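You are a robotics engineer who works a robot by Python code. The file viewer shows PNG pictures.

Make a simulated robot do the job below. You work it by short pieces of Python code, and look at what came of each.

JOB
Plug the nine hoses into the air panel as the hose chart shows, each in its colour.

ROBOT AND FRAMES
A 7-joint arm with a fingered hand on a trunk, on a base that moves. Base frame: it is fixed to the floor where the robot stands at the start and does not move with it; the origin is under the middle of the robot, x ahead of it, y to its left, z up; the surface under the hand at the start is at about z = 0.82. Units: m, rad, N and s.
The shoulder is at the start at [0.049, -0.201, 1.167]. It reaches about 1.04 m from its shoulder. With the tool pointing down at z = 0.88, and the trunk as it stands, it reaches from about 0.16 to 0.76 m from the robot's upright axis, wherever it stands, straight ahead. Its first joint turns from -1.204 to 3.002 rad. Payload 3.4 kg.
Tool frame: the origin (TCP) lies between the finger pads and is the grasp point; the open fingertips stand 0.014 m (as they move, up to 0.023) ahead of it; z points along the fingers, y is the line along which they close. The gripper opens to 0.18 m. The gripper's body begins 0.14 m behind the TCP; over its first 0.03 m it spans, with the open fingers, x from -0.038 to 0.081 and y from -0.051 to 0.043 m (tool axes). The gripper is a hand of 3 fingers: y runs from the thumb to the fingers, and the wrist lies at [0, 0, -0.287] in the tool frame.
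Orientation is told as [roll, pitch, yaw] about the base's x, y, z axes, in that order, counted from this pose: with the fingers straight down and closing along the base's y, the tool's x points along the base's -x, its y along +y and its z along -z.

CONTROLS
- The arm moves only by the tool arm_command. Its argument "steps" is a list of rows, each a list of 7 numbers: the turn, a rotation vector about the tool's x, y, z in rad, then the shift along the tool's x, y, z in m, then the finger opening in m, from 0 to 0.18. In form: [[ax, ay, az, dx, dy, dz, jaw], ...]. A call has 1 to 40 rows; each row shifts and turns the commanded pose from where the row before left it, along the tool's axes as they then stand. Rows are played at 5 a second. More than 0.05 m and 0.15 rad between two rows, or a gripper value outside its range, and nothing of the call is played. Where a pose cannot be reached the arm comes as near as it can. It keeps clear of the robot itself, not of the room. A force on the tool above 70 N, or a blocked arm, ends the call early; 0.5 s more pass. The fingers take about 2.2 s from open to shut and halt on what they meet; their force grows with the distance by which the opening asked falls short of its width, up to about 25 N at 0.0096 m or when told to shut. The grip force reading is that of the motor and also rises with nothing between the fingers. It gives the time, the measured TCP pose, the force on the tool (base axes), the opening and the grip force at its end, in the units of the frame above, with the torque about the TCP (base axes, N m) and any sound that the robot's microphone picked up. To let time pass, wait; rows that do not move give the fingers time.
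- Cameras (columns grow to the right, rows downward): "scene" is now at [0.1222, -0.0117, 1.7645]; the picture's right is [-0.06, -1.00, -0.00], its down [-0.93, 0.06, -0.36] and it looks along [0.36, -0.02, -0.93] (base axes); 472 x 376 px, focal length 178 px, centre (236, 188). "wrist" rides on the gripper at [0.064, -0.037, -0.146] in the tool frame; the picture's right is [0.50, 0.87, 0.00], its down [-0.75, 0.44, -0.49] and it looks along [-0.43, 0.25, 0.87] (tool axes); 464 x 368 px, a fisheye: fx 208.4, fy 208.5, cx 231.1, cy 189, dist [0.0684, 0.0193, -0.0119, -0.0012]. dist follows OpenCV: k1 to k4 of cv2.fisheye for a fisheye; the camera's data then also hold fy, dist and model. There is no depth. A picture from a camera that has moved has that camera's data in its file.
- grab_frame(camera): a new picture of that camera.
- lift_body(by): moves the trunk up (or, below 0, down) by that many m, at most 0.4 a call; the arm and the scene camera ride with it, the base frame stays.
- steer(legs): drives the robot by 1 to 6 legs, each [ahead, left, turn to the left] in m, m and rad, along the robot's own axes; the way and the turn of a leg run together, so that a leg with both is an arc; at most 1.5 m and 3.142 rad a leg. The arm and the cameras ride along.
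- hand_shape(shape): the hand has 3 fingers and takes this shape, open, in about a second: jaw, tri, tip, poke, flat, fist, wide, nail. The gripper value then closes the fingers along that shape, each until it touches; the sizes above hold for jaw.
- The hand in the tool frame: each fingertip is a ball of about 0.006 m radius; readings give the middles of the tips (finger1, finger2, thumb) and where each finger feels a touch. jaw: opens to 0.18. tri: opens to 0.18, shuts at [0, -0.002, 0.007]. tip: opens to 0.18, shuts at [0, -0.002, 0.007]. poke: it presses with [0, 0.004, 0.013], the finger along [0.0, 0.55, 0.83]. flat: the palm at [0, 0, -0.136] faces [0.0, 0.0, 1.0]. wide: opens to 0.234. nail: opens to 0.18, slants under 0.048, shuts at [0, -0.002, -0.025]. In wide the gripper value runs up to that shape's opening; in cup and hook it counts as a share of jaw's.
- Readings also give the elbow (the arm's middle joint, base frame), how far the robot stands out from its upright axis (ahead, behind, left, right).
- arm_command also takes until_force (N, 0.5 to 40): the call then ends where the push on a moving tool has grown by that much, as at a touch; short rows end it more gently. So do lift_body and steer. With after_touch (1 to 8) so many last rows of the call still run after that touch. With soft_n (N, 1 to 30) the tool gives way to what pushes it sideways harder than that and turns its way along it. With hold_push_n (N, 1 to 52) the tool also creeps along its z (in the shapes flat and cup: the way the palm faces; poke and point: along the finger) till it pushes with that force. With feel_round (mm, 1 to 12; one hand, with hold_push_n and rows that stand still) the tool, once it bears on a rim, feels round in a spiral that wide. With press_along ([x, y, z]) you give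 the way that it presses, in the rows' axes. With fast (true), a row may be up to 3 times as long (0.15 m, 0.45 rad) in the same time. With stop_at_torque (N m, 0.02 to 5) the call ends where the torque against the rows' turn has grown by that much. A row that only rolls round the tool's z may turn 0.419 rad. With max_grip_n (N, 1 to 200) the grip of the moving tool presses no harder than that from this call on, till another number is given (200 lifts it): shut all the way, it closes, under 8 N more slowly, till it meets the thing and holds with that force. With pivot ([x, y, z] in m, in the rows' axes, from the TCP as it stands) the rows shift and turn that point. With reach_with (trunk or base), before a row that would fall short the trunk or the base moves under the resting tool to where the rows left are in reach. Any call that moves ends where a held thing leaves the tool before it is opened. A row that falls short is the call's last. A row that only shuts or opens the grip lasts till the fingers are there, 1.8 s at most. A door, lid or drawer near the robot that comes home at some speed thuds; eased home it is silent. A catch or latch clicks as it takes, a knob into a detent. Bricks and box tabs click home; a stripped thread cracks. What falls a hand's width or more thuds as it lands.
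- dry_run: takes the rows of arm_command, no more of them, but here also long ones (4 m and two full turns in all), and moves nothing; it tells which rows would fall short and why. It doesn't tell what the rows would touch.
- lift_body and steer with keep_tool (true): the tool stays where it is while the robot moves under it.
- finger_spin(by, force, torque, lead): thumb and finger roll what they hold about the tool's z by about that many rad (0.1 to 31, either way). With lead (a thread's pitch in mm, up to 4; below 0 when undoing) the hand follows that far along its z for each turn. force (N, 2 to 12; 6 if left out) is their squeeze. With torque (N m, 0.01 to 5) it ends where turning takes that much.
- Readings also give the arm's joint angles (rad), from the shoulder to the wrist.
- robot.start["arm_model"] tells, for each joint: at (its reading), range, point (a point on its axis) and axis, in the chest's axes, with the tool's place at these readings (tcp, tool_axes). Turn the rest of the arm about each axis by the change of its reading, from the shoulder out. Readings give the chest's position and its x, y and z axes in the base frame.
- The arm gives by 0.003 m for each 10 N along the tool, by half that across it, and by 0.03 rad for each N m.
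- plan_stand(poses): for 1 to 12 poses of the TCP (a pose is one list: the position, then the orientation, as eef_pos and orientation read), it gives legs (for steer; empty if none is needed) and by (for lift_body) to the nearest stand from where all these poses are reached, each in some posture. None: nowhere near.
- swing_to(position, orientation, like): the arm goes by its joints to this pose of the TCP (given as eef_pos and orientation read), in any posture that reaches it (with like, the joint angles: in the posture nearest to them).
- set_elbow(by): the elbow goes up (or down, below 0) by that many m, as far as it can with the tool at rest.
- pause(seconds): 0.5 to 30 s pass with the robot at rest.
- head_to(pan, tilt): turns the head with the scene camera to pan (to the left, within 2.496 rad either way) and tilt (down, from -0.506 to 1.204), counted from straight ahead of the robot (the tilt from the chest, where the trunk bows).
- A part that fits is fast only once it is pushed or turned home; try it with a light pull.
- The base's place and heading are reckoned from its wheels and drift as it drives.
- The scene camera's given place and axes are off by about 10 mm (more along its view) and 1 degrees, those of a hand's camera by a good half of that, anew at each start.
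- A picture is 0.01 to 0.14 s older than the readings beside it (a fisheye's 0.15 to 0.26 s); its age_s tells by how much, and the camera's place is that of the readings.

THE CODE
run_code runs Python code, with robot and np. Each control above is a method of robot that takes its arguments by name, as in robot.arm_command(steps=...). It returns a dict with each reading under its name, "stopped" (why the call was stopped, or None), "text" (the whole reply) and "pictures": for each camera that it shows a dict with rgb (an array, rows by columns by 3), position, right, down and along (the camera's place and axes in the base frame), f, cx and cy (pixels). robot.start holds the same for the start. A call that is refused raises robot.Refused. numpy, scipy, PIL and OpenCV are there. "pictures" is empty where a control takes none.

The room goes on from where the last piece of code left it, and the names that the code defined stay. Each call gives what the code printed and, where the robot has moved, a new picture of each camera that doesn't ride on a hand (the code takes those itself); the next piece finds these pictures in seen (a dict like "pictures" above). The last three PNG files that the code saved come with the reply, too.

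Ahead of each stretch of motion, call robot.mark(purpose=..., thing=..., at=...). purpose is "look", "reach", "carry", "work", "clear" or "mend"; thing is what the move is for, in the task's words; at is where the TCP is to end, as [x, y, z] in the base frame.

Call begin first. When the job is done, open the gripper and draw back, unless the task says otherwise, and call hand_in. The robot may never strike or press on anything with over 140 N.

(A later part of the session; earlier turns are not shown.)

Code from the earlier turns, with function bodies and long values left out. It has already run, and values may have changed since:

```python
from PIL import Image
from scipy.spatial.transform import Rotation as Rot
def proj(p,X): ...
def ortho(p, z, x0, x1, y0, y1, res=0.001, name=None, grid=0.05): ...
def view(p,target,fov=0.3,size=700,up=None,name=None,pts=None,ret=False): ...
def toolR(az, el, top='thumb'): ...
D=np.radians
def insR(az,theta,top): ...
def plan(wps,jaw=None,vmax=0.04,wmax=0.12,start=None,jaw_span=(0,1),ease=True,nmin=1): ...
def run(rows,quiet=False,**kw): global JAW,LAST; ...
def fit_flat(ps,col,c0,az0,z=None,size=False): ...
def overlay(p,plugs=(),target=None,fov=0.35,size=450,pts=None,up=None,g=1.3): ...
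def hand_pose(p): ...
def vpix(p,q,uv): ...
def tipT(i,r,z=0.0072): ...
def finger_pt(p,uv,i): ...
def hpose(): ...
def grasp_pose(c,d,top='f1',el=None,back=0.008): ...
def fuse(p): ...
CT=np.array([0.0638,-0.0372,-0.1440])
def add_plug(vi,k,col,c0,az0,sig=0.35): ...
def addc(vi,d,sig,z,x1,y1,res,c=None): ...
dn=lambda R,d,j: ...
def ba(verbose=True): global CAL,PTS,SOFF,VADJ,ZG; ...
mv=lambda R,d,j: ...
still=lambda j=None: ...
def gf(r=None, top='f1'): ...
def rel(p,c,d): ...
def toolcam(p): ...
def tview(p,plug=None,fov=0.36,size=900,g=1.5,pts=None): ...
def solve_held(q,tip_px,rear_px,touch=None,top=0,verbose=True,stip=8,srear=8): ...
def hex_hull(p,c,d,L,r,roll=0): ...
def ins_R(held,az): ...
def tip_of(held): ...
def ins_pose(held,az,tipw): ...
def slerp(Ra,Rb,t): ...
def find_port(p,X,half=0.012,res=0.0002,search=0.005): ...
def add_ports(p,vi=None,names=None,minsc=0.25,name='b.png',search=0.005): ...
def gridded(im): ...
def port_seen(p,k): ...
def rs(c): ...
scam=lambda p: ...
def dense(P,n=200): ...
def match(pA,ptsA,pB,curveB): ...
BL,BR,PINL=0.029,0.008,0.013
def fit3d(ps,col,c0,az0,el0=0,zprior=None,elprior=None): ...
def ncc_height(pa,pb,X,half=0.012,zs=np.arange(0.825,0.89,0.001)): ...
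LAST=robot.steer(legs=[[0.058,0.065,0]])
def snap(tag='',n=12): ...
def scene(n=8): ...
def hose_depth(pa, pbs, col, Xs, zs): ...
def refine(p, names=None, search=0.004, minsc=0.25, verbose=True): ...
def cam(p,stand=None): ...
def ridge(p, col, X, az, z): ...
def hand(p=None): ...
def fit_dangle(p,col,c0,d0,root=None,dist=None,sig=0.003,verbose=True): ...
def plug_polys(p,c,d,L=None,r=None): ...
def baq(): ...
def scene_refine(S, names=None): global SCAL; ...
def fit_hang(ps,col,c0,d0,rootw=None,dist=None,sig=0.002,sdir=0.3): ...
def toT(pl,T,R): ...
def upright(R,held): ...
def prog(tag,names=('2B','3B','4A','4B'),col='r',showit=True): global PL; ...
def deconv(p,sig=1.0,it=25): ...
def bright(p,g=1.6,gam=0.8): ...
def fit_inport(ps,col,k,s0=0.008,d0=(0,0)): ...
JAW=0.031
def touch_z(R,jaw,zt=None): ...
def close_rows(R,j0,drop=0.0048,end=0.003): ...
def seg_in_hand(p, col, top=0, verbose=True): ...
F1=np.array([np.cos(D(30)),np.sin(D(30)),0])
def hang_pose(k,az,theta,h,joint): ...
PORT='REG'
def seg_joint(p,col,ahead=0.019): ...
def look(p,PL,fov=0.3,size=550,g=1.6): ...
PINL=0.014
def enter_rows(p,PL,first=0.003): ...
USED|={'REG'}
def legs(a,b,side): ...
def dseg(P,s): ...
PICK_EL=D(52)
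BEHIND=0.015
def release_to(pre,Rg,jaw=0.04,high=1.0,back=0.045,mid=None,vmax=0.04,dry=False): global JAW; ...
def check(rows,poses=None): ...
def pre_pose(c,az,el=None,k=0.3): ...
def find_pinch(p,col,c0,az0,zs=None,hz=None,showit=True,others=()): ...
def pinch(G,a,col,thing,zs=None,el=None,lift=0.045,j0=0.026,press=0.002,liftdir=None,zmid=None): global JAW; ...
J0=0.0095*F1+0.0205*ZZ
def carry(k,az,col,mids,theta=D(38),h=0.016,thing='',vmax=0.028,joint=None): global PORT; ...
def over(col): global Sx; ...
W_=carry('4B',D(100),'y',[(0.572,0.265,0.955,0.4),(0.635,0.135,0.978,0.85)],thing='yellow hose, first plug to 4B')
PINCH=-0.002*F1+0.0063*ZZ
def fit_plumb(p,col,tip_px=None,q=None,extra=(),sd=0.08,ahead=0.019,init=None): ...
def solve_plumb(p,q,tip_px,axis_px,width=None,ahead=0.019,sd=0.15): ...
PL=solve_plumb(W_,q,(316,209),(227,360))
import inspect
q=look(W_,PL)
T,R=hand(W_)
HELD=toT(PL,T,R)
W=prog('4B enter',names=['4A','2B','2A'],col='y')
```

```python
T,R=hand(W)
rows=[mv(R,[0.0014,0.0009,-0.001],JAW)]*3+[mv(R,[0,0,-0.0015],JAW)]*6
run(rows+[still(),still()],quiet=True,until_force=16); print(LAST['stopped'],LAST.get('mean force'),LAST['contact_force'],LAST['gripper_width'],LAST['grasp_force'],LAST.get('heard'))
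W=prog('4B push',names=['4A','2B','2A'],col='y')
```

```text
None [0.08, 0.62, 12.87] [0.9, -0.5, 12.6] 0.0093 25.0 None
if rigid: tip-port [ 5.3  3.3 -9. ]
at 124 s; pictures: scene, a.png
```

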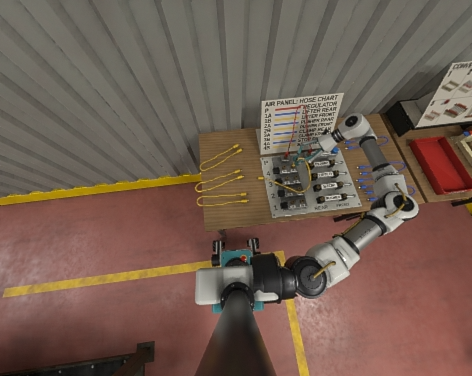

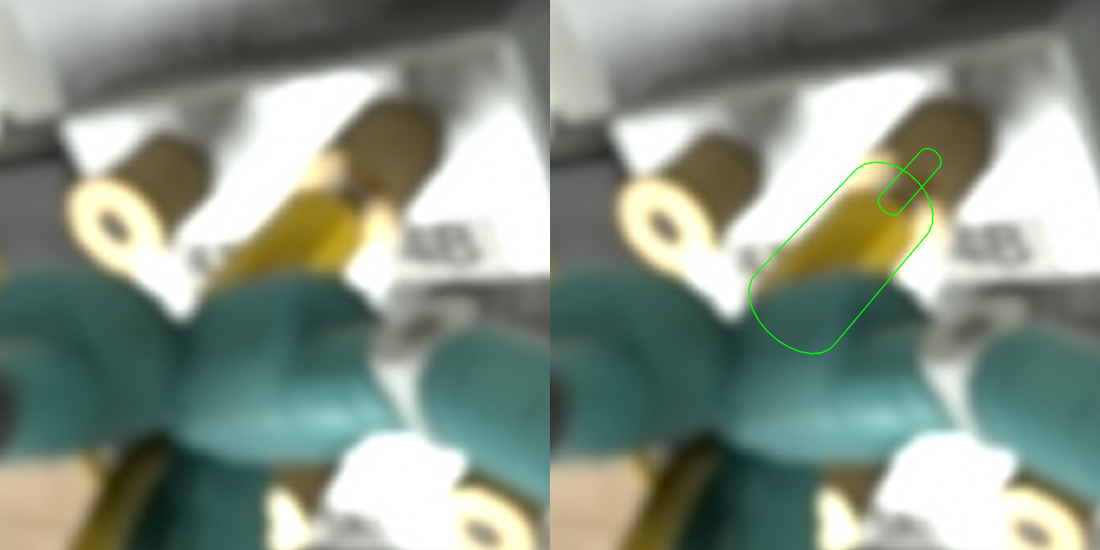

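```python
T,R=hand(W)
rows=[mv(R,[0,0,-0.0015],JAW)]*8
run(rows+[still(),still()],quiet=True,until_force=11); print(LAST['stopped'],LAST.get('mean force'),LAST['contact_force'],LAST['gripper_width'],LAST['grasp_force'],LAST.get('heard'))
W=prog('4B push2',names=['4A','2B','2A'],col='y')
```

```text
stopped in row 9: the force on the tool changed by as much as was asked; the commanded pose now lies on the row's line, as far along as the tool got None [0.1, -0.5, 7.1] 0.0089 25.0 snap
if rigid: tip-port [  7.4   1.9 -13.4]
at 126 s; pictures: scene, a.png
```

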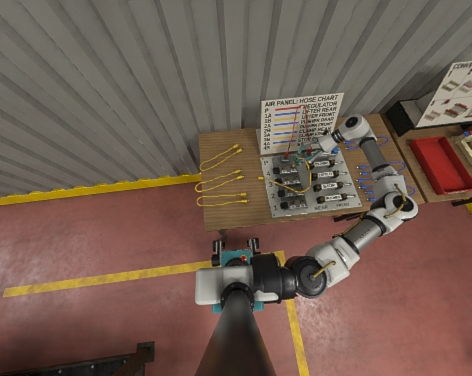

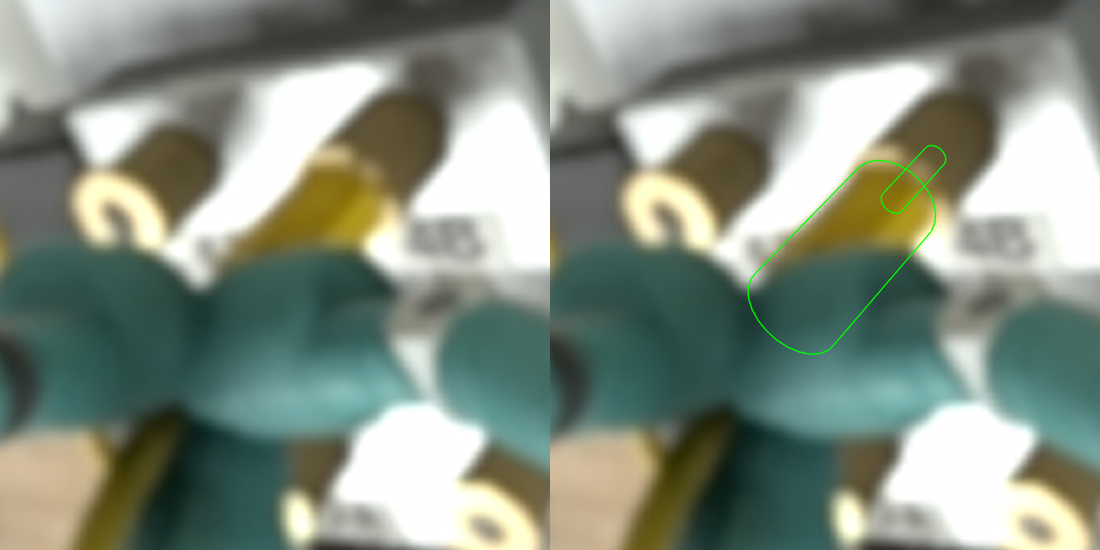

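```python
USED.add('4B'); Sx=scene()
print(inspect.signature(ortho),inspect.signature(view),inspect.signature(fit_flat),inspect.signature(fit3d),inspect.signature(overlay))
o=ortho(bright(cam(Sx),1.3),0.8277,0.42,0.80,-0.08,0.45,0.0006,'o.png',0.05)
Image.fromarray(np.hstack([view(bright(cam(Sx),1.2),[0.6,0.15,0.87],0.6,600,up=[1,0,0]),view(bright(cam(W),1.4),[0.6,0.22,0.85],0.9,600,up=[1,0,0])])).save('s.png')
```

```text
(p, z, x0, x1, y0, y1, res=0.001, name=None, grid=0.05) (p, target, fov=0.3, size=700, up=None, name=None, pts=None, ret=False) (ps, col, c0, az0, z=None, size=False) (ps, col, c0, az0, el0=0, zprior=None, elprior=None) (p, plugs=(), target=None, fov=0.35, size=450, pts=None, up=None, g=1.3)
at 126 s; pictures: o.png, s.png
```

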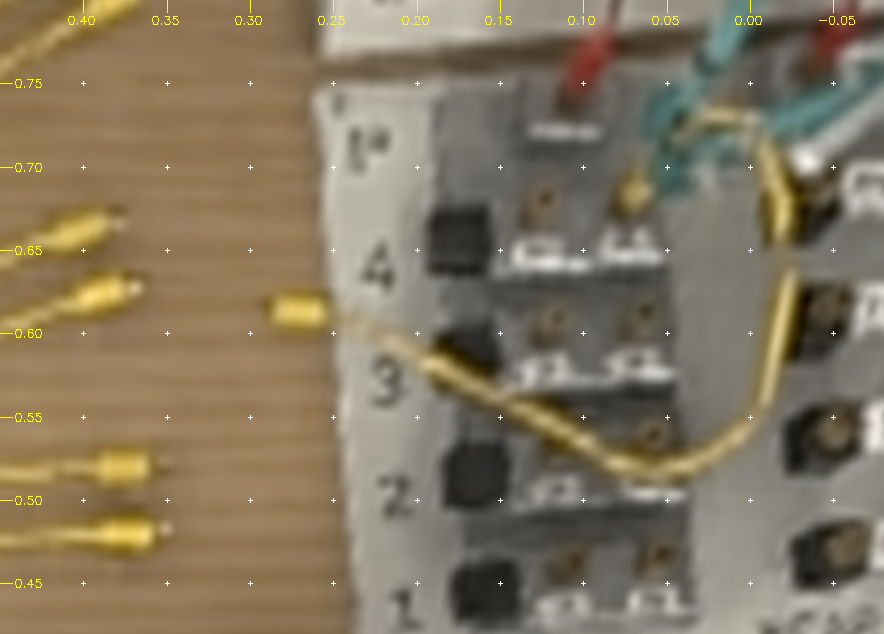

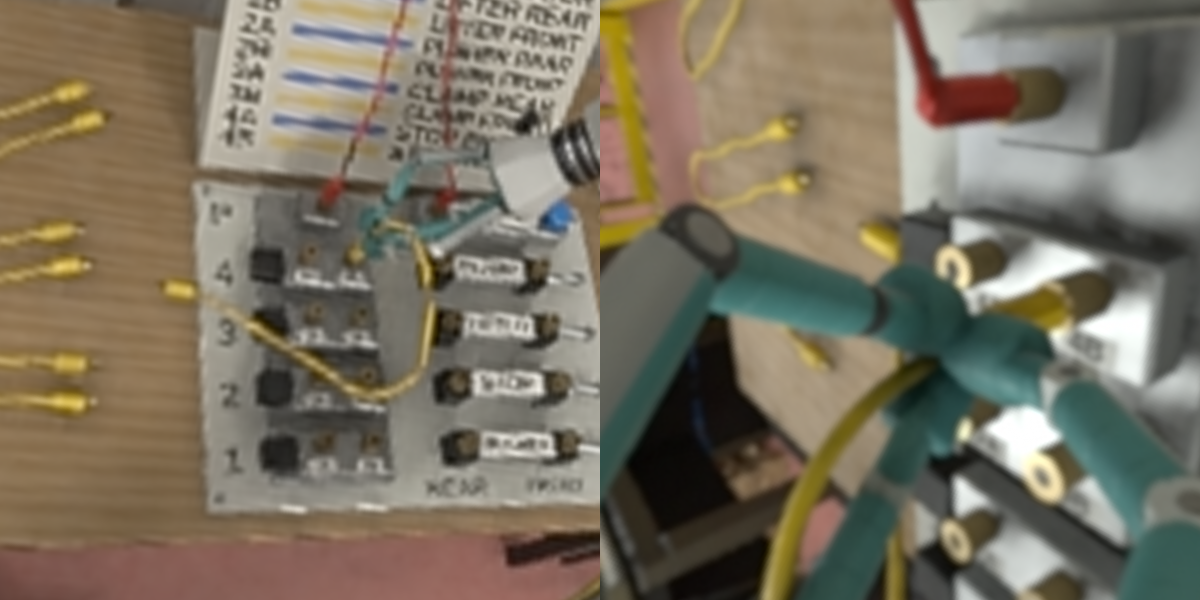

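```python
c2=np.array([0.612,0.272,0.8277]); az2=D(78)
pre,Rg=pre_pose(c2,az2,k=0.42); print(pre)
r1,rows,poses=release_to(pre,Rg,jaw=0.04,high=1.0,back=0.035)
print(len(rows),check(r1+rows))
print([np.round(p[0],3).tolist() for p in poses][::2])
```

```text
[0.57794521 0.24130508 0.89683639]
26 every row is in reach
24 True
[[0.658, 0.072, 0.951], [0.66, 0.058, 0.981], [0.656, 0.068, 0.989], [0.648, 0.084, 0.994], [0.639, 0.105, 0.998], [0.629, 0.126, 0.999], [0.62, 0.147, 1.0], [0.611, 0.168, 0.997], [0.599, 0.195, 0.985], [0.588, 0.22, 0.965], [0.58, 0.237, 0.939], [0.578, 0.241, 0.909]]
at 126 s; pictures: scene
```

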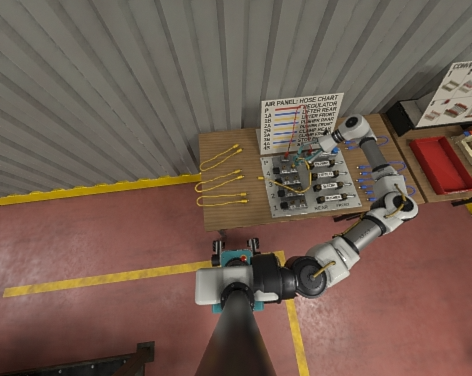

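```python
T,R=hand()
a=T+[0,0,0.02]-R[:,2]*0.05
robot.mark(purpose='clear',thing='yellow hose at 4B',at=[float(v) for v in a])
rws,_=plan([(a,R)],jaw=0.04,start=(T+[0,0,0.005]-R[:,2]*0.006,R),vmax=0.02)
run(r1+rws+[still(0.04)]*2,quiet=True); print(LAST['stopped'],LAST['eef_pos'],LAST.get('heard'))
Sx=scene(); W=snap('rel4B',8)
o=ortho(bright(cam(Sx),1.3),0.8277,0.38,0.80,-0.08,0.45,0.0006,'o.png',0.05)
Image.fromarray(np.hstack([view(bright(cam(Sx),1.2),[0.6,0.15,0.87],0.6,600,up=[1,0,0]),view(bright(cam(W),1.4),[0.6,0.15,0.87],1.3,600,up=[1,0,0])])).save('s.png')
```

```text
None [0.66, 0.0527, 0.9854] None
at 128 s; pictures: scene, o.png, s.png
```

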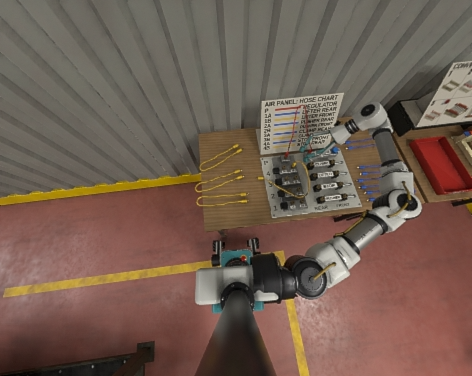

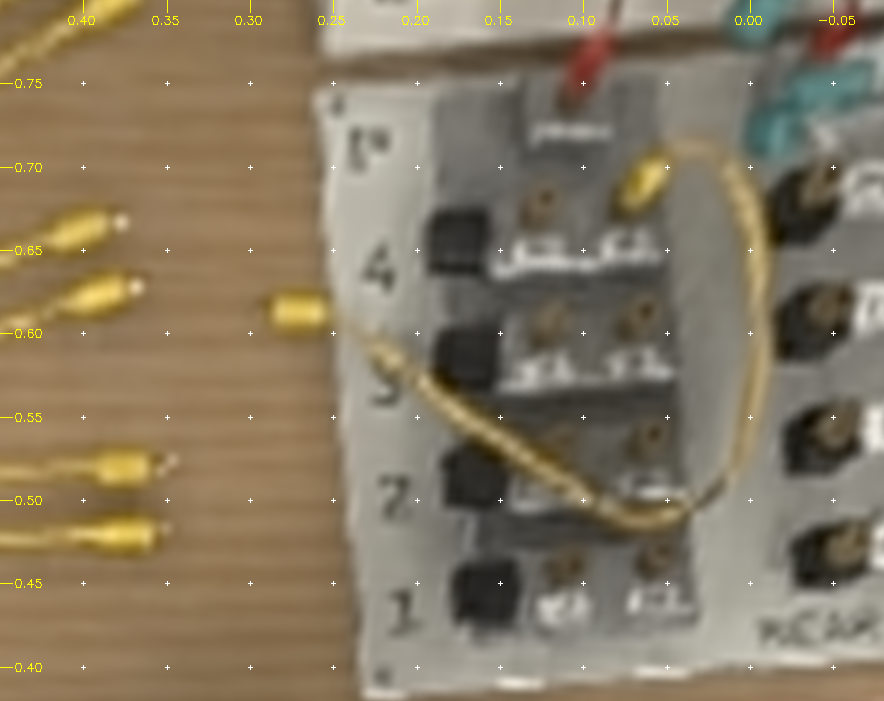

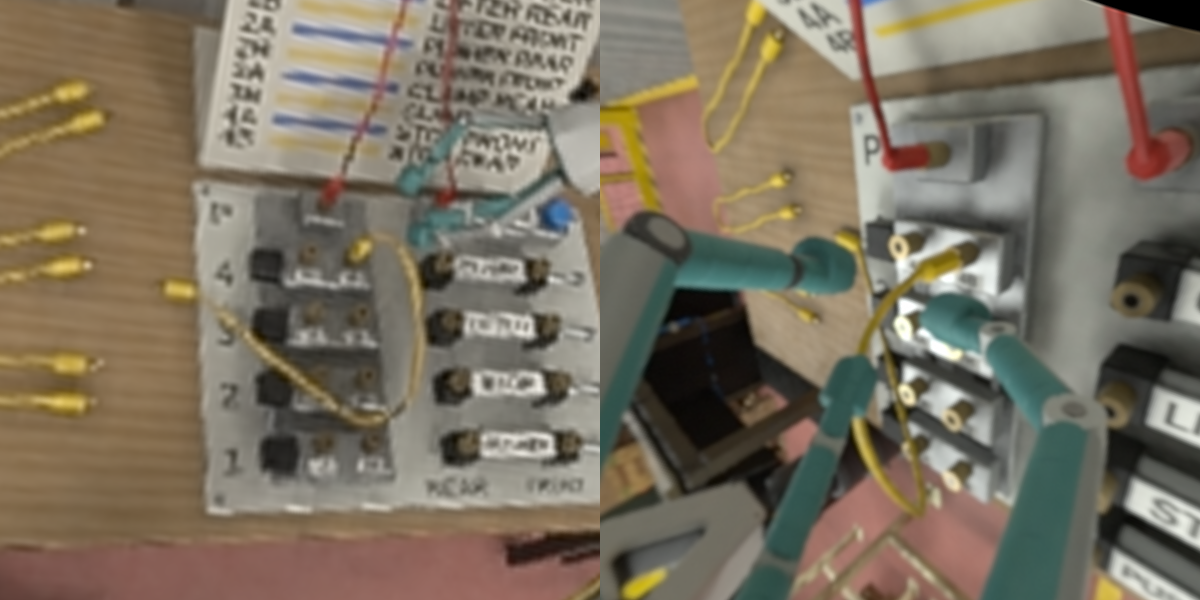

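```python
qw=view(cam(W),[0.6,0.15,0.87],1.3,600,up=[1,0,0],ret=True)
def tri_poly(Sx,opts,z,q,poly):
    C=np.array(cam(Sx)['position']); poly=np.array(poly,float)
    pp=np.vstack([np.linspace(poly[i],poly[i+1],20) for i in range(len(poly)-1)]); out=[]
    for o in opts:
        O=np.array([o[0],o[1],z]); ts=np.linspace(0,0.35,351); X=O+ts[:,None]*(C-O)
        uv=np.array([proj(q,x) for x in X]); d=np.min(np.linalg.norm(uv[:,None]-pp[None],axis=2),axis=1)
        loc=[i for i in range(1,350) if d[i]<=d[i-1] and d[i]<d[i+1] and d[i]<8]
        print(o,[X[i].round(3).tolist() for i in loc])
tri_poly(Sx,[(0.585,0.215),(0.55,0.175),(0.52,0.13),(0.495,0.09),(0.488,0.06),(0.497,0.03),(0.52,0.005),(0.57,-0.008),(0.63,-0.007),(0.68,0.003),(0.708,0.025)],0.8277,qw,[(330,270),(295,295),(272,330),(258,400),(262,440),(280,480),(305,508),(320,510),(322,490),(310,440),(298,380),(285,335),(262,260)])
```

```text
(0.585, 0.215) [[0.579, 0.219, 0.843]]
(0.55, 0.175) [[0.54, 0.183, 0.856], [0.533, 0.188, 0.874], [0.532, 0.189, 0.876]]
(0.52, 0.13) [[0.505, 0.145, 0.874], [0.491, 0.159, 0.914]]
(0.495, 0.09) [[0.475, 0.114, 0.892], [0.465, 0.127, 0.926]]
(0.488, 0.06) [[0.465, 0.092, 0.907], [0.458, 0.102, 0.93]]
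(0.497, 0.03) [[0.467, 0.073, 0.925], [0.465, 0.076, 0.932]]
(0.52, 0.005) [[0.483, 0.057, 0.94]]
(0.57, -0.008) [[0.523, 0.051, 0.951], [0.518, 0.057, 0.963]]
(0.63, -0.007) [[0.571, 0.055, 0.958], [0.562, 0.065, 0.979]]
(0.68, 0.003) [[0.614, 0.064, 0.959], [0.604, 0.074, 0.98]]
(0.708, 0.025) [[0.64, 0.082, 0.955], [0.638, 0.083, 0.959]]
at 128 s; pictures: none, as the robot has not moved
```

```python
def go_pre(pre,Rg,mids,jaw=0.04,thing='',vmax=0.04,purpose='reach'):
    T,R=hand()
    wps=[(np.array(m[:3],float),slerp(R,Rg,m[3])) for m in mids]+[(pre+[0,0,0.02],slerp(R,Rg,0.97)),(pre,Rg)]
    rows,poses=plan(wps,jaw=jaw,start=(T,R),vmax=vmax,wmax=0.135)
    if not check(rows,poses): return None
    robot.mark(purpose=purpose,thing=thing,at=[float(v) for v in pre])
    run(rows+[still(jaw)]*2,quiet=True); print(LAST['stopped'],LAST['eef_pos'],LAST.get('heard'))
    W=snap('pre',12); return W
pre,Rg=pre_pose(np.array([0.607,0.256,0.829]),D(58),k=0.33); print(pre)
W=go_pre(pre,Rg,[(0.65,0.10,1.005,0.2),(0.61,0.19,0.985,0.65)],thing='yellow hose, other plug')
Sx=scene()
Image.fromarray(np.hstack([tview(W,None,fov=1.1,size=600,g=1.3)['rgb'],view(bright(cam(Sx),1.2),[0.6,0.2,0.87],0.6,600,up=[1,0,0])])).save('s.png')
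G,a=find_pinch(W,'y',np.array([0.612,0.272,0.8277]),D(88),hz=0.833)
```

```text
[0.57224503 0.24030787 0.88589288]
21 every row is in reach | model: end [ 1.29  1.46 -1.4   2.09 -1.39  0.81 -2.62] err 0.0000
None [0.5715, 0.2424, 0.8855] None
plug [0.6119 0.2679 0.8277] az 81 hose az 52 pinch [0.6001 0.241  0.833 ] cost 10.3
at 133 s; pictures: scene, s.png, a.png
```

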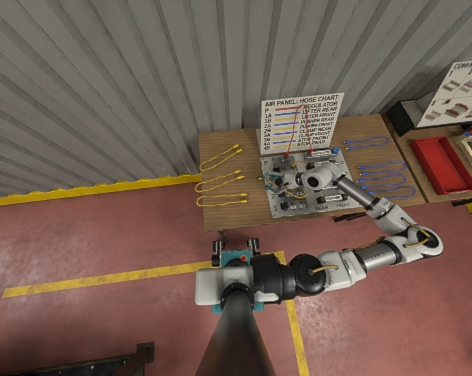

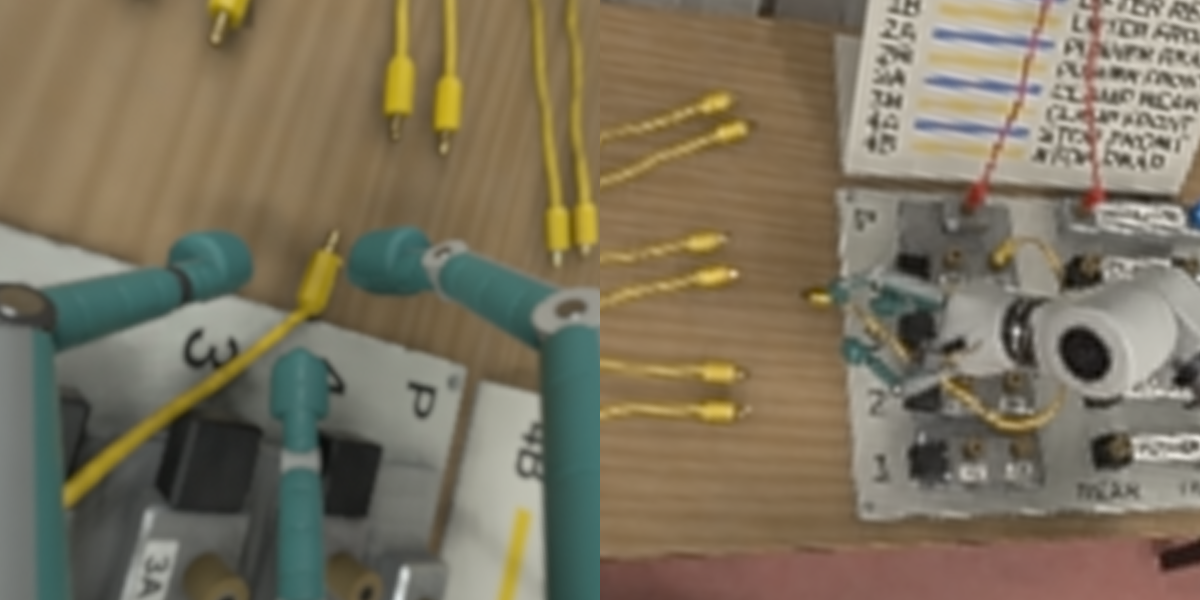

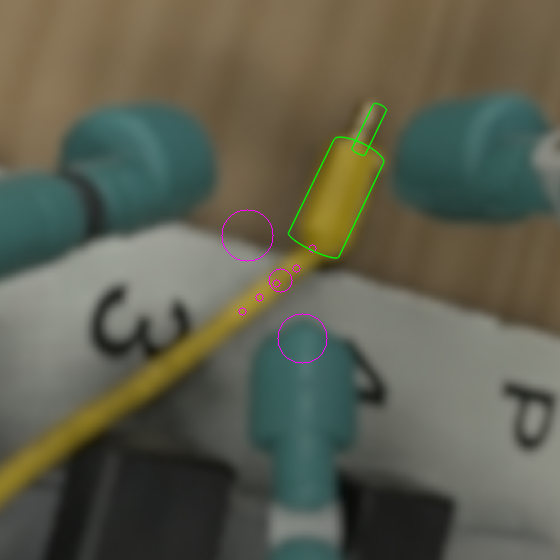

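```python
G,a=find_pinch(W,'y',np.array([0.612,0.268,0.8277]),D(81),hz=0.835,showit=False)
pinch(G,a,'y','yellow hose, other plug',zs=0.827)
```

```text
plug [0.6119 0.2679 0.8277] az 81 hose az 51 pinch [0.5994 0.2415 0.835 ] cost 10.3
9 every row is in reach
None w 0.0135 grip 25.0 F [0.0, 0.1, 4.8]
None w 0.0106 grip 11.1 [[0.0014, 0.0013, 0.0048], [-0.0064, 0.0041, 0.0051], [-0.0003, -0.0092, 0.0061]]
hose line [[14.0, -5.2], [17.0, -9.1], [20.0, -12.9], [23.0, -16.1], [26.0, -20.0]]
at 138 s; pictures: scene, a.png
```

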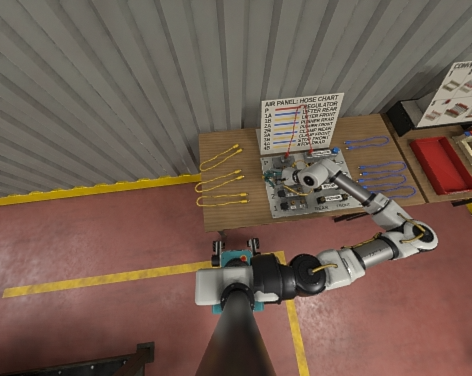

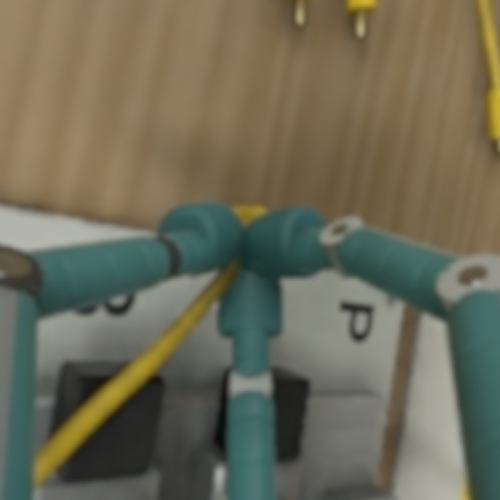

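```python
T,R=hand(); print(T)
W_=carry('SR',D(115),'y',[(0.585,0.225,0.965,0.15),(0.545,0.14,1.005,0.45),(0.525,0.03,1.0,0.8)],thing='yellow hose to STOP REAR')
```

```text
[0.5994332  0.24048971 0.88462448]
23 every row is in reach | model: end [ 1.61  1.36 -1.56  1.12 -1.02  1.93 -1.1 ] err 0.0000
None w 0.0091 grip 11.2 F [0.46, 0.18, -0.37]
ports ['1A', '2A', '2B', '3A', '4A', 'SR', 'LR', 'PF', 'SF', 'LF'] adj [ 0.5  1.6  0.3 -2.7  0.1  1.6] rms px 0.65
at 143 s; pictures: scene, s.png
```

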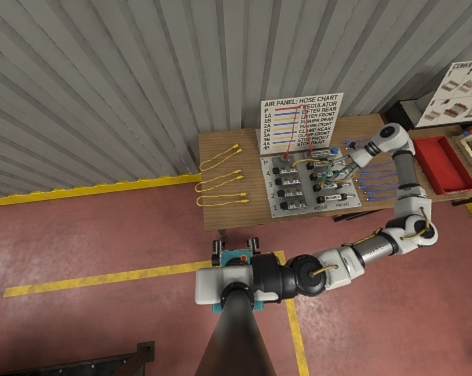

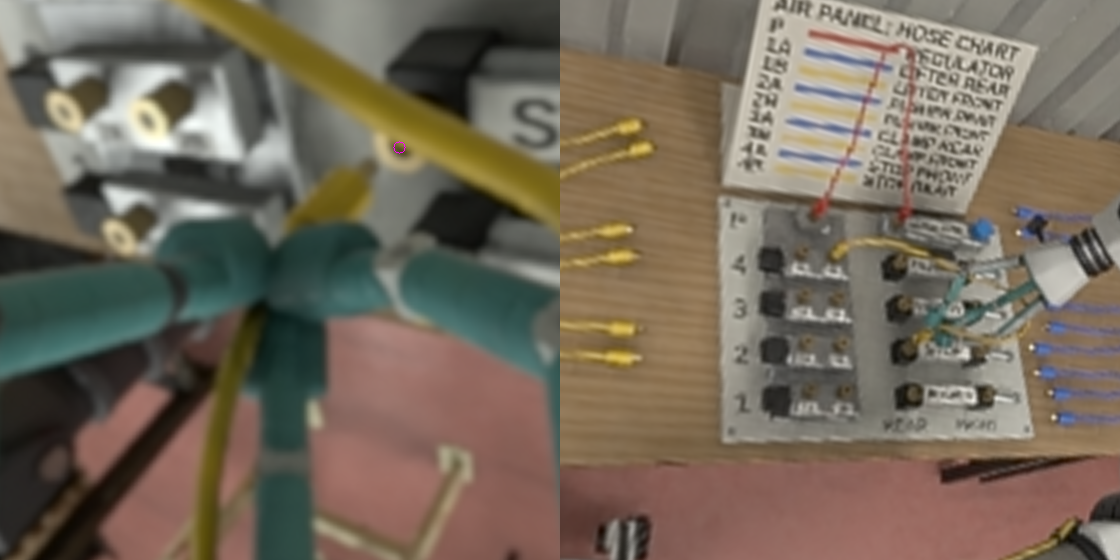

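```python
PL=fit_plumb(W_,'y'); q=look(W_,PL)
Image.fromarray(np.hstack([tview(W_,None,fov=1.9,size=600,g=1.3)['rgb'],view(bright(cam(Sx),1.2),[0.58,-0.06,0.95],0.45,600,up=[1,0,0])])).save('s.png')
```

```text
joint in hand [ 8.3  3.4 22.2] dir [-0.012  0.065 -0.998] tip-port [-0.4  4.7 13.6] 3.81
at 143 s; pictures: a.png, s.png
```

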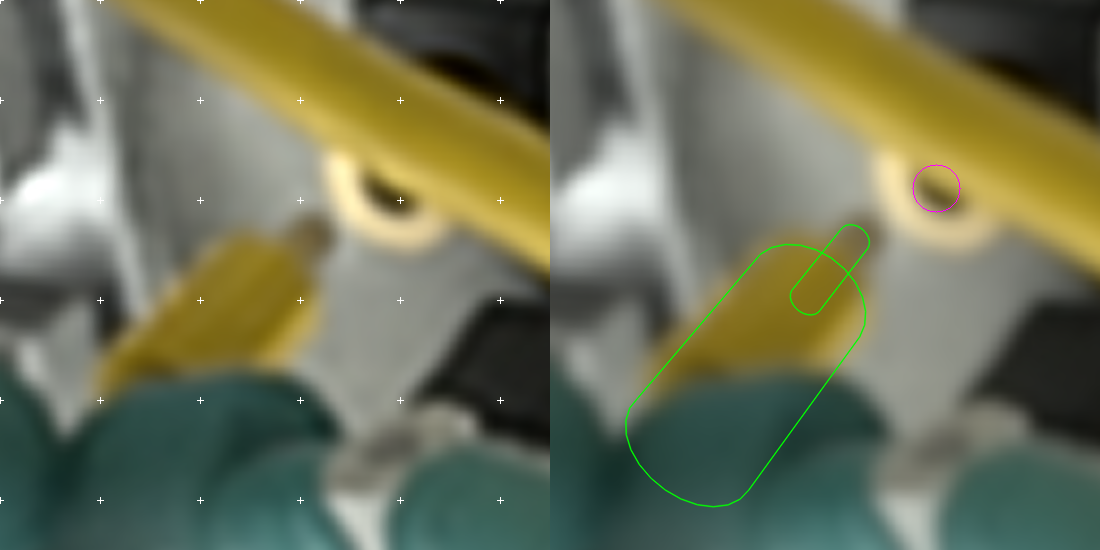

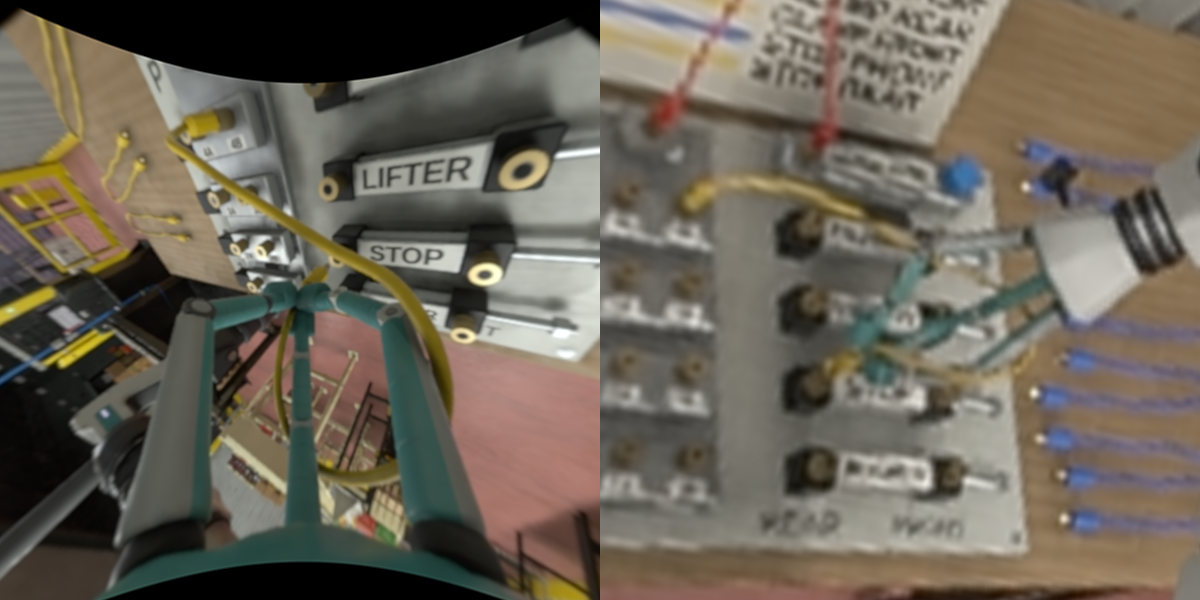

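```python
PL=solve_plumb(W_,q,(314,236),(205,340))
def enter(p,PL,col,thing,names):
    global HELD
    T,R=hand(p); HELD=toT(PL,T,R)
    robot.mark(purpose='work',thing=thing,at=[float(v) for v in T+PTS[PORT]-[0,0,0.014]-(PL[0]+PL[1]*(BL/2+PINL))])
    run(enter_rows(p,PL)+[still(),still()],quiet=True); print(LAST['stopped'],LAST.get('mean force'),LAST['gripper_width'],LAST['grasp_force'])
    return prog(PORT+' enter',names=names,col=col)
W=enter(W_,PL,'y','yellow hose plug into STOP REAR',['2A','2B','3A','LR','SF','LF','PF'])
```

```text
joint in hand [ 9.5  0.4 21.6] dir [-0.02  -0.045 -0.999] tip-port [ 2.2  1.7 14.3]
stopped in row 10: the held thing left the tool; the commanded pose is now the measured one [-0.66, 1.29, -0.06] 0.0001 0.0
if rigid: tip-port [-1.   1.3 -2.7]
at 147 s; pictures: scene, a.png
```

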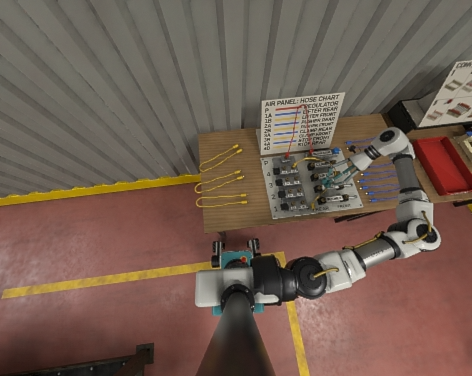

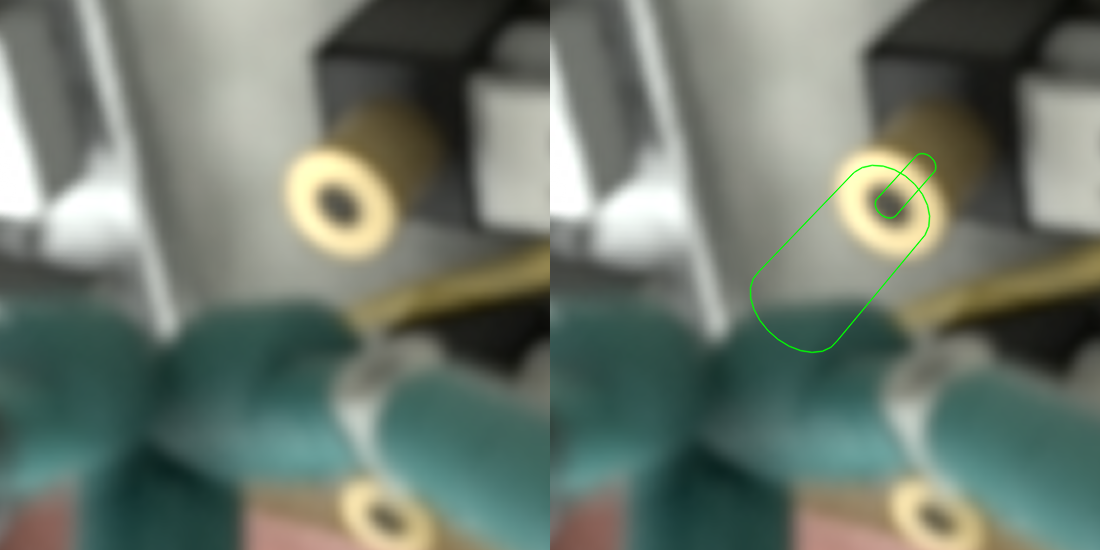

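```python
print(LAST['text'])
Sx=scene()
Image.fromarray(np.hstack([tview(W,None,fov=1.6,size=600,g=1.3)['rgb'],view(bright(cam(Sx),1.2),[0.56,-0.06,0.88],0.45,600,up=[1,0,0])])).save('s.png')
```

```text
clock: 145.7
eef_pos: [0.5263, -0.0333, 0.942]
orientation: [-0.374, -0.561, 2.637]
contact_force: [0.1, 0.5, -1.0]
mean force: [-0.66, 1.29, -0.06]
wrist_torque: [0.01, 0.0, -0.02]
gripper_width: 0.0001
grasp_force: 0.0
shape: jaw
fingertips: [[0.0043, 0.0033, 0.0084], [-0.0045, 0.0032, 0.0076], [0.0001, -0.0084, 0.0085]]
joint angles: [1.574, 1.393, -1.524, 1.185, -1.025, 1.901, -1.087]
elbow: [0.2417, -0.137, 1.1578]
joints allow a turn about the tool's z of: [4.014, -1.92]
trunk travel left (down, up): [-0.273, 0.27]
robot x, y, heading: [0.0933, 0.4391, -0.001]
stands out: [0.572, 0.289, 0.27, 0.744]
chest position: [0.1283, 0.4294, 1.1657]
chest axes: [[0.9949, -0.0011, -0.1006], [0.0017, 1.0, 0.0066], [0.1006, -0.0067, 0.9949]]
head pan, tilt: [-0.065, 1.201]
stopped in row 10: the held thing left the tool; the commanded pose is now the measured one
at 147 s; pictures: s.png
```

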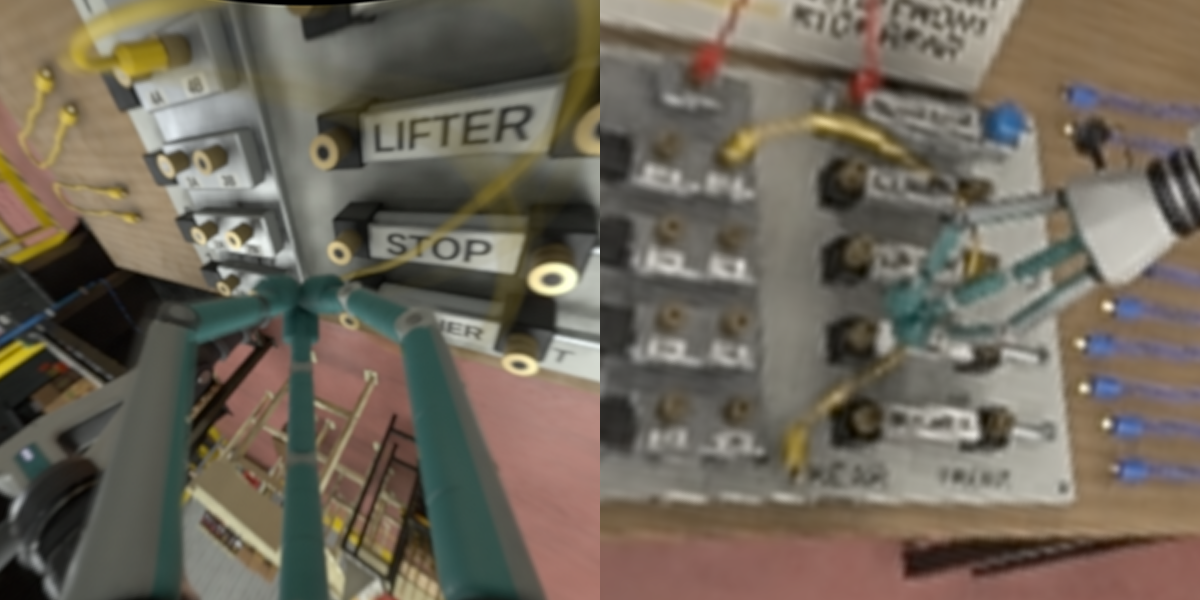

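```python
W=snap('dropped SR',12); Sx=scene(); refine(W)
o=ortho(bright(cam(Sx),1.3),0.834,0.38,0.78,-0.25,0.15,0.0005,'o.png',0.05)
Image.fromarray(np.hstack([view(bright(cam(W),1.5),[0.55,-0.05,0.86],1.7,700,up=[1,0,0]),view(bright(cam(W),1.5),[0.45,0.01,0.835],0.6,700,up=[1,0,0])])).save('s.png')
```

```text
ports ['1A', '2B', '3B', 'PR', 'SR', 'LR', 'PF', 'SF', 'LF'] adj [-0.2  1.   0.6 -2.2  0.9  1.2] rms px 0.24
at 147 s; pictures: o.png, s.png
```

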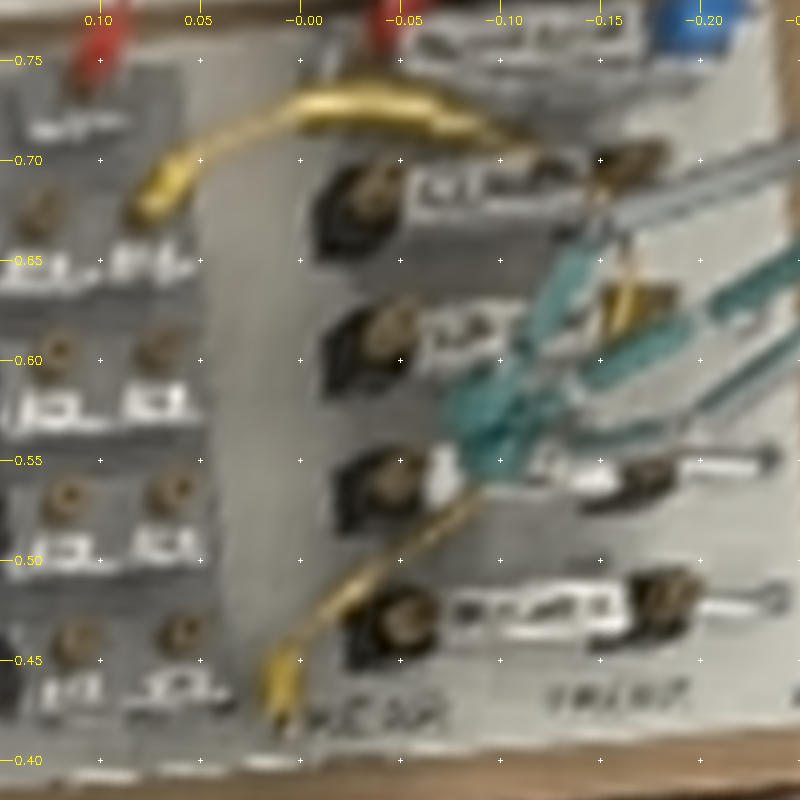

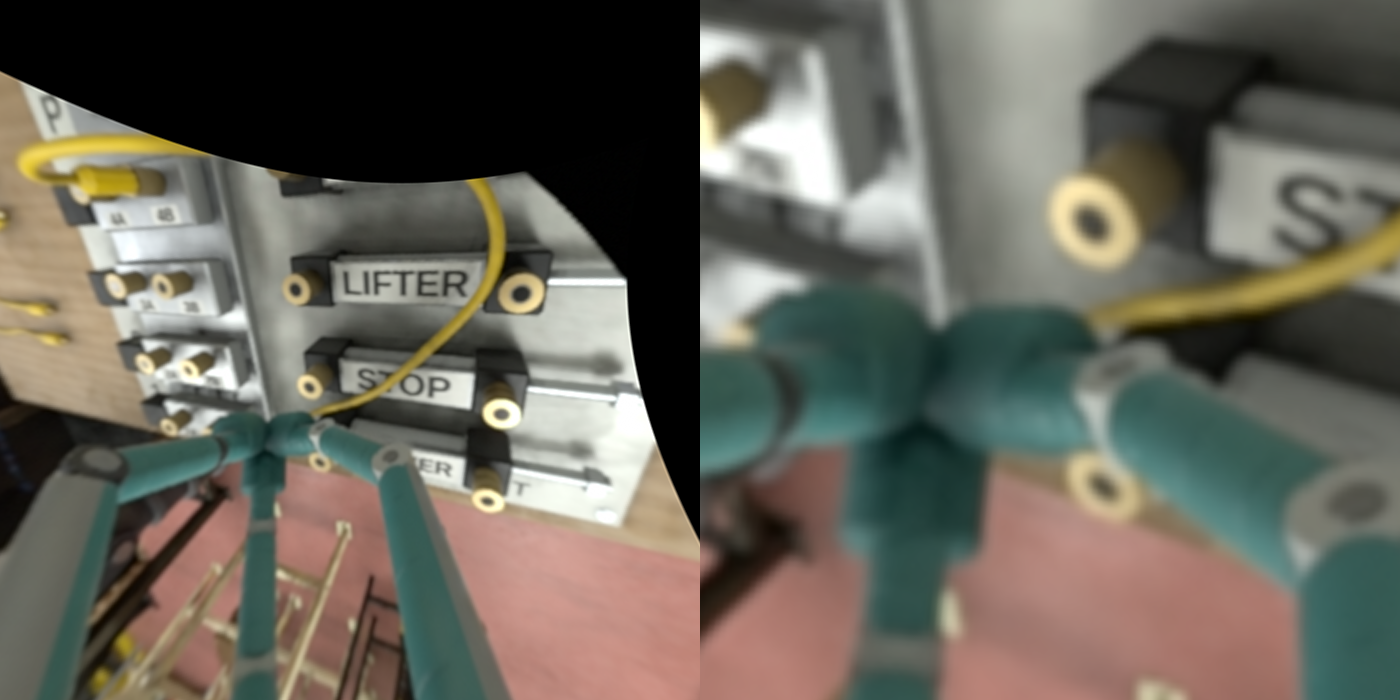

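```python
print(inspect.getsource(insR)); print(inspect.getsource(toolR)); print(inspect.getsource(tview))
T,R=hand(W_); print('z',R[:,2].round(2),'f1',(R@F1).round(2),'hose dir',(R@(J0-PINCH)/np.linalg.norm(J0-PINCH)).round(2),'cam',(cam(W_)['position']-T).round(3))
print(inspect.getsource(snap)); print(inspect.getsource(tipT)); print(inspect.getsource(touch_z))
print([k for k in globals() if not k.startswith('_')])
```

```text
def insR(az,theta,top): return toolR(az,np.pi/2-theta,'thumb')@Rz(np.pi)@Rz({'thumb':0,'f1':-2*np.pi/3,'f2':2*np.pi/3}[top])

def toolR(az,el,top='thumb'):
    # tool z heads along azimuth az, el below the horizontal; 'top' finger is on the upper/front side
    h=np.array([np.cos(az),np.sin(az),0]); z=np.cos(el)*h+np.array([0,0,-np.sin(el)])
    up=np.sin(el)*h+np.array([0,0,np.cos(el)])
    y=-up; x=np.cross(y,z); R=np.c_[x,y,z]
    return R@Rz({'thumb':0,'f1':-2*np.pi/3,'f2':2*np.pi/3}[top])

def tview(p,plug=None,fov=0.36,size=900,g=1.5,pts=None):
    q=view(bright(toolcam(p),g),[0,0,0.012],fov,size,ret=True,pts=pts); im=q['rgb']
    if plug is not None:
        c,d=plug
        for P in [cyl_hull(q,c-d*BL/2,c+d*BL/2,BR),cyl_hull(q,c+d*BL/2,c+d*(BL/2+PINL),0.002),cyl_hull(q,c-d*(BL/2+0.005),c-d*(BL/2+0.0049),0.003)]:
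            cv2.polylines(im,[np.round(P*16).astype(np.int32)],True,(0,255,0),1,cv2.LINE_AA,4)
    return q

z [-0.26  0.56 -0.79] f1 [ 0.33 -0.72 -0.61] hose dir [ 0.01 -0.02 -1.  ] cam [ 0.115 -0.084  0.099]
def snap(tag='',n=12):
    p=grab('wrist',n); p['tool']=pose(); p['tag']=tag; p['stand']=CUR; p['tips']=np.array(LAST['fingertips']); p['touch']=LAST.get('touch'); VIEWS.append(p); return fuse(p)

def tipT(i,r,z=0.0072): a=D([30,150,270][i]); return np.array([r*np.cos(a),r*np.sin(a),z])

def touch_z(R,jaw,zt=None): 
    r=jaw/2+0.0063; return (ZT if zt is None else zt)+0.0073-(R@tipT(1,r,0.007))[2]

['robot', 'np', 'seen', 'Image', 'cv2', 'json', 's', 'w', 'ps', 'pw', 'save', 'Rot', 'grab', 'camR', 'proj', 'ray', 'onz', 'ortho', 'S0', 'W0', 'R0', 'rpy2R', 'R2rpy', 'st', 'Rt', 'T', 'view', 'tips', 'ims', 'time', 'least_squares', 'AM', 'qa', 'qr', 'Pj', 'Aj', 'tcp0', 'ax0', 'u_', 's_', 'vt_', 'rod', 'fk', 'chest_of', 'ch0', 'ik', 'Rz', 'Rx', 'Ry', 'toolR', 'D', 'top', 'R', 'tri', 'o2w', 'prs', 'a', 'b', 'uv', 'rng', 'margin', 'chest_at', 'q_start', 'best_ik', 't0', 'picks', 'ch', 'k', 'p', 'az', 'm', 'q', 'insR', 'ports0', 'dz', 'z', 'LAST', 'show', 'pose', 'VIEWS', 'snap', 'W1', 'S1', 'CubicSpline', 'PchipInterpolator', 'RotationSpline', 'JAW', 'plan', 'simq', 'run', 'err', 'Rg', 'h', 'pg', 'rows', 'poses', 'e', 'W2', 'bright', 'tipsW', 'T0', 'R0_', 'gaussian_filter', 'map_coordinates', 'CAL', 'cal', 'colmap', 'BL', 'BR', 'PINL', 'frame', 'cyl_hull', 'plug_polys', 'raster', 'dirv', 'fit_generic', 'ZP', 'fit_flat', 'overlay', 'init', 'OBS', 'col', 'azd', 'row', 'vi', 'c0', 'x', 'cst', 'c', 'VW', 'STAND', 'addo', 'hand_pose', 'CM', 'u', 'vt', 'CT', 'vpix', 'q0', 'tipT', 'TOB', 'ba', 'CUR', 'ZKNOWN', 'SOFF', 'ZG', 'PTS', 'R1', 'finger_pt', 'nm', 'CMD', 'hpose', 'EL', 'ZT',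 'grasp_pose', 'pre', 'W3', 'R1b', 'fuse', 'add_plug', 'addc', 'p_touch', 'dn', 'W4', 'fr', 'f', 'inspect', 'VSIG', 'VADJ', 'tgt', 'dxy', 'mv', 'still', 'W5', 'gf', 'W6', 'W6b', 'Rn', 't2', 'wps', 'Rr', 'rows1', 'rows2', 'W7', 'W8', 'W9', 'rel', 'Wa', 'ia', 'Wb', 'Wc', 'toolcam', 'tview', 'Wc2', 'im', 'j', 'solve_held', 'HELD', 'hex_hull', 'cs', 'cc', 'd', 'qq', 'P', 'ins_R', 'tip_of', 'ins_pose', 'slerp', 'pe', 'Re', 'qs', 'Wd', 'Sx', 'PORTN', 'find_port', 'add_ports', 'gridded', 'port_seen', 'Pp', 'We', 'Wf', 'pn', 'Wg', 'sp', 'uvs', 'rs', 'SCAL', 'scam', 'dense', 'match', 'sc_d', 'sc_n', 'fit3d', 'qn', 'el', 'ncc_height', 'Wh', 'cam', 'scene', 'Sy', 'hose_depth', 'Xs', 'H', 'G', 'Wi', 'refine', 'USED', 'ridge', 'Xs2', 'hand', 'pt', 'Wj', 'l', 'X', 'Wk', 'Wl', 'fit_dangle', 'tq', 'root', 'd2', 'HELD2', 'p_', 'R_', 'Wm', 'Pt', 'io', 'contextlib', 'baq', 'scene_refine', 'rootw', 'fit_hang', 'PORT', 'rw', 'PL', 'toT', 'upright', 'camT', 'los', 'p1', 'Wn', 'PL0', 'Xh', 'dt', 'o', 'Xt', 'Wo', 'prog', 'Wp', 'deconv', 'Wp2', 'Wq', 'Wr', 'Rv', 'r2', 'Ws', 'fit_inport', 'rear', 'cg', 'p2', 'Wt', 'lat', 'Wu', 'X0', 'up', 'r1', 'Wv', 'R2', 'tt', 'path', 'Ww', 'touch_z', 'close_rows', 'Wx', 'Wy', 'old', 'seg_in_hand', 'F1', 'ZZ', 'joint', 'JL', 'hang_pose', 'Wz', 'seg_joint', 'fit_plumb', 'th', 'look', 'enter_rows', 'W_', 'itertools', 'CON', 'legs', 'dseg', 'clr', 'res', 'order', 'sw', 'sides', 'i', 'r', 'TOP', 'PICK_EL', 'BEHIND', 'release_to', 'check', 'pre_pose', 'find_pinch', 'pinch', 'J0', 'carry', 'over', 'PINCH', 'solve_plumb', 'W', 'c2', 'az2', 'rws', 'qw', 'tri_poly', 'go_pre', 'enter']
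at 147 s; pictures: none, as the robot has not moved
```

```python
qw=view(cam(W),[0.55,-0.05,0.86],1.7,700,up=[1,0,0],ret=True)
tri_poly(Sx,[(0.505,-0.052),(0.52,-0.072),(0.532,-0.087),(0.615,-0.160),(0.635,-0.165),(0.655,-0.163),(0.68,-0.15)],0.834,qw,[(315,413),(350,403),(385,384),(420,358),(455,326),(482,292),(496,255),(496,220),(480,185)])
Image.fromarray(view(bright(deconv(cam(Sx),0.8,8),1.3),[0.47,-0.01,0.84],0.22,700,up=[1,0,0])).save('s.png')
```

```text
(0.505, -0.052) [[0.498, -0.04, 0.857]]
(0.52, -0.072) [[0.519, -0.071, 0.836], [0.519, -0.07, 0.838], [0.513, -0.061, 0.854], [0.512, -0.059, 0.857], [0.512, -0.058, 0.859], [0.511, -0.057, 0.862]]
(0.532, -0.087) [[0.531, -0.086, 0.836], [0.53, -0.084, 0.839], [0.53, -0.083, 0.84], [0.529, -0.082, 0.842], [0.529, -0.081, 0.844], [0.528, -0.08, 0.847], [0.527, -0.079, 0.849], [0.526, -0.078, 0.851], [0.525, -0.076, 0.853], [0.525, -0.075, 0.855], [0.524, -0.073, 0.858]]
(0.615, -0.16) [[0.579, -0.105, 0.918]]
(0.635, -0.165) [[0.608, -0.126, 0.894], [0.578, -0.083, 0.959]]
(0.655, -0.163) [[0.629, -0.127, 0.889]]
(0.68, -0.15) []
at 147 s; pictures: s.png
```

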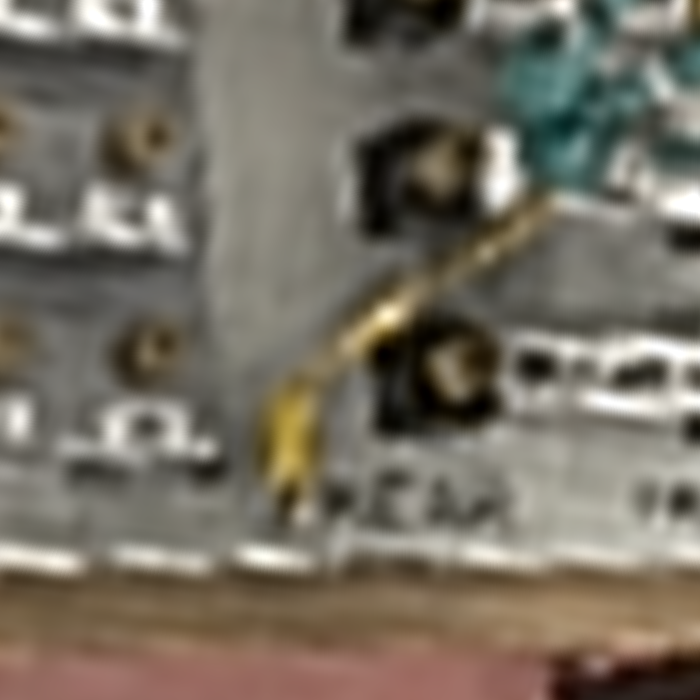

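```python
T,R=hand()
Gt=np.array([0.565,-0.10,0.875]); Rg=toolR(D(142),D(63),'f1'); pre=Gt+Rg@(CT*0.3)+[0,0,0.005]; print(pre)
rv=Rot.from_matrix(R.T@Rg).as_rotvec(); print(rv,np.linalg.norm(rv))
```

```text
[ 0.56089227 -0.12120006  0.92348344]
[0.04504381 0.43536955 2.70852234] 2.74365975201642
at 147 s; pictures: none, as the robot has not moved
```

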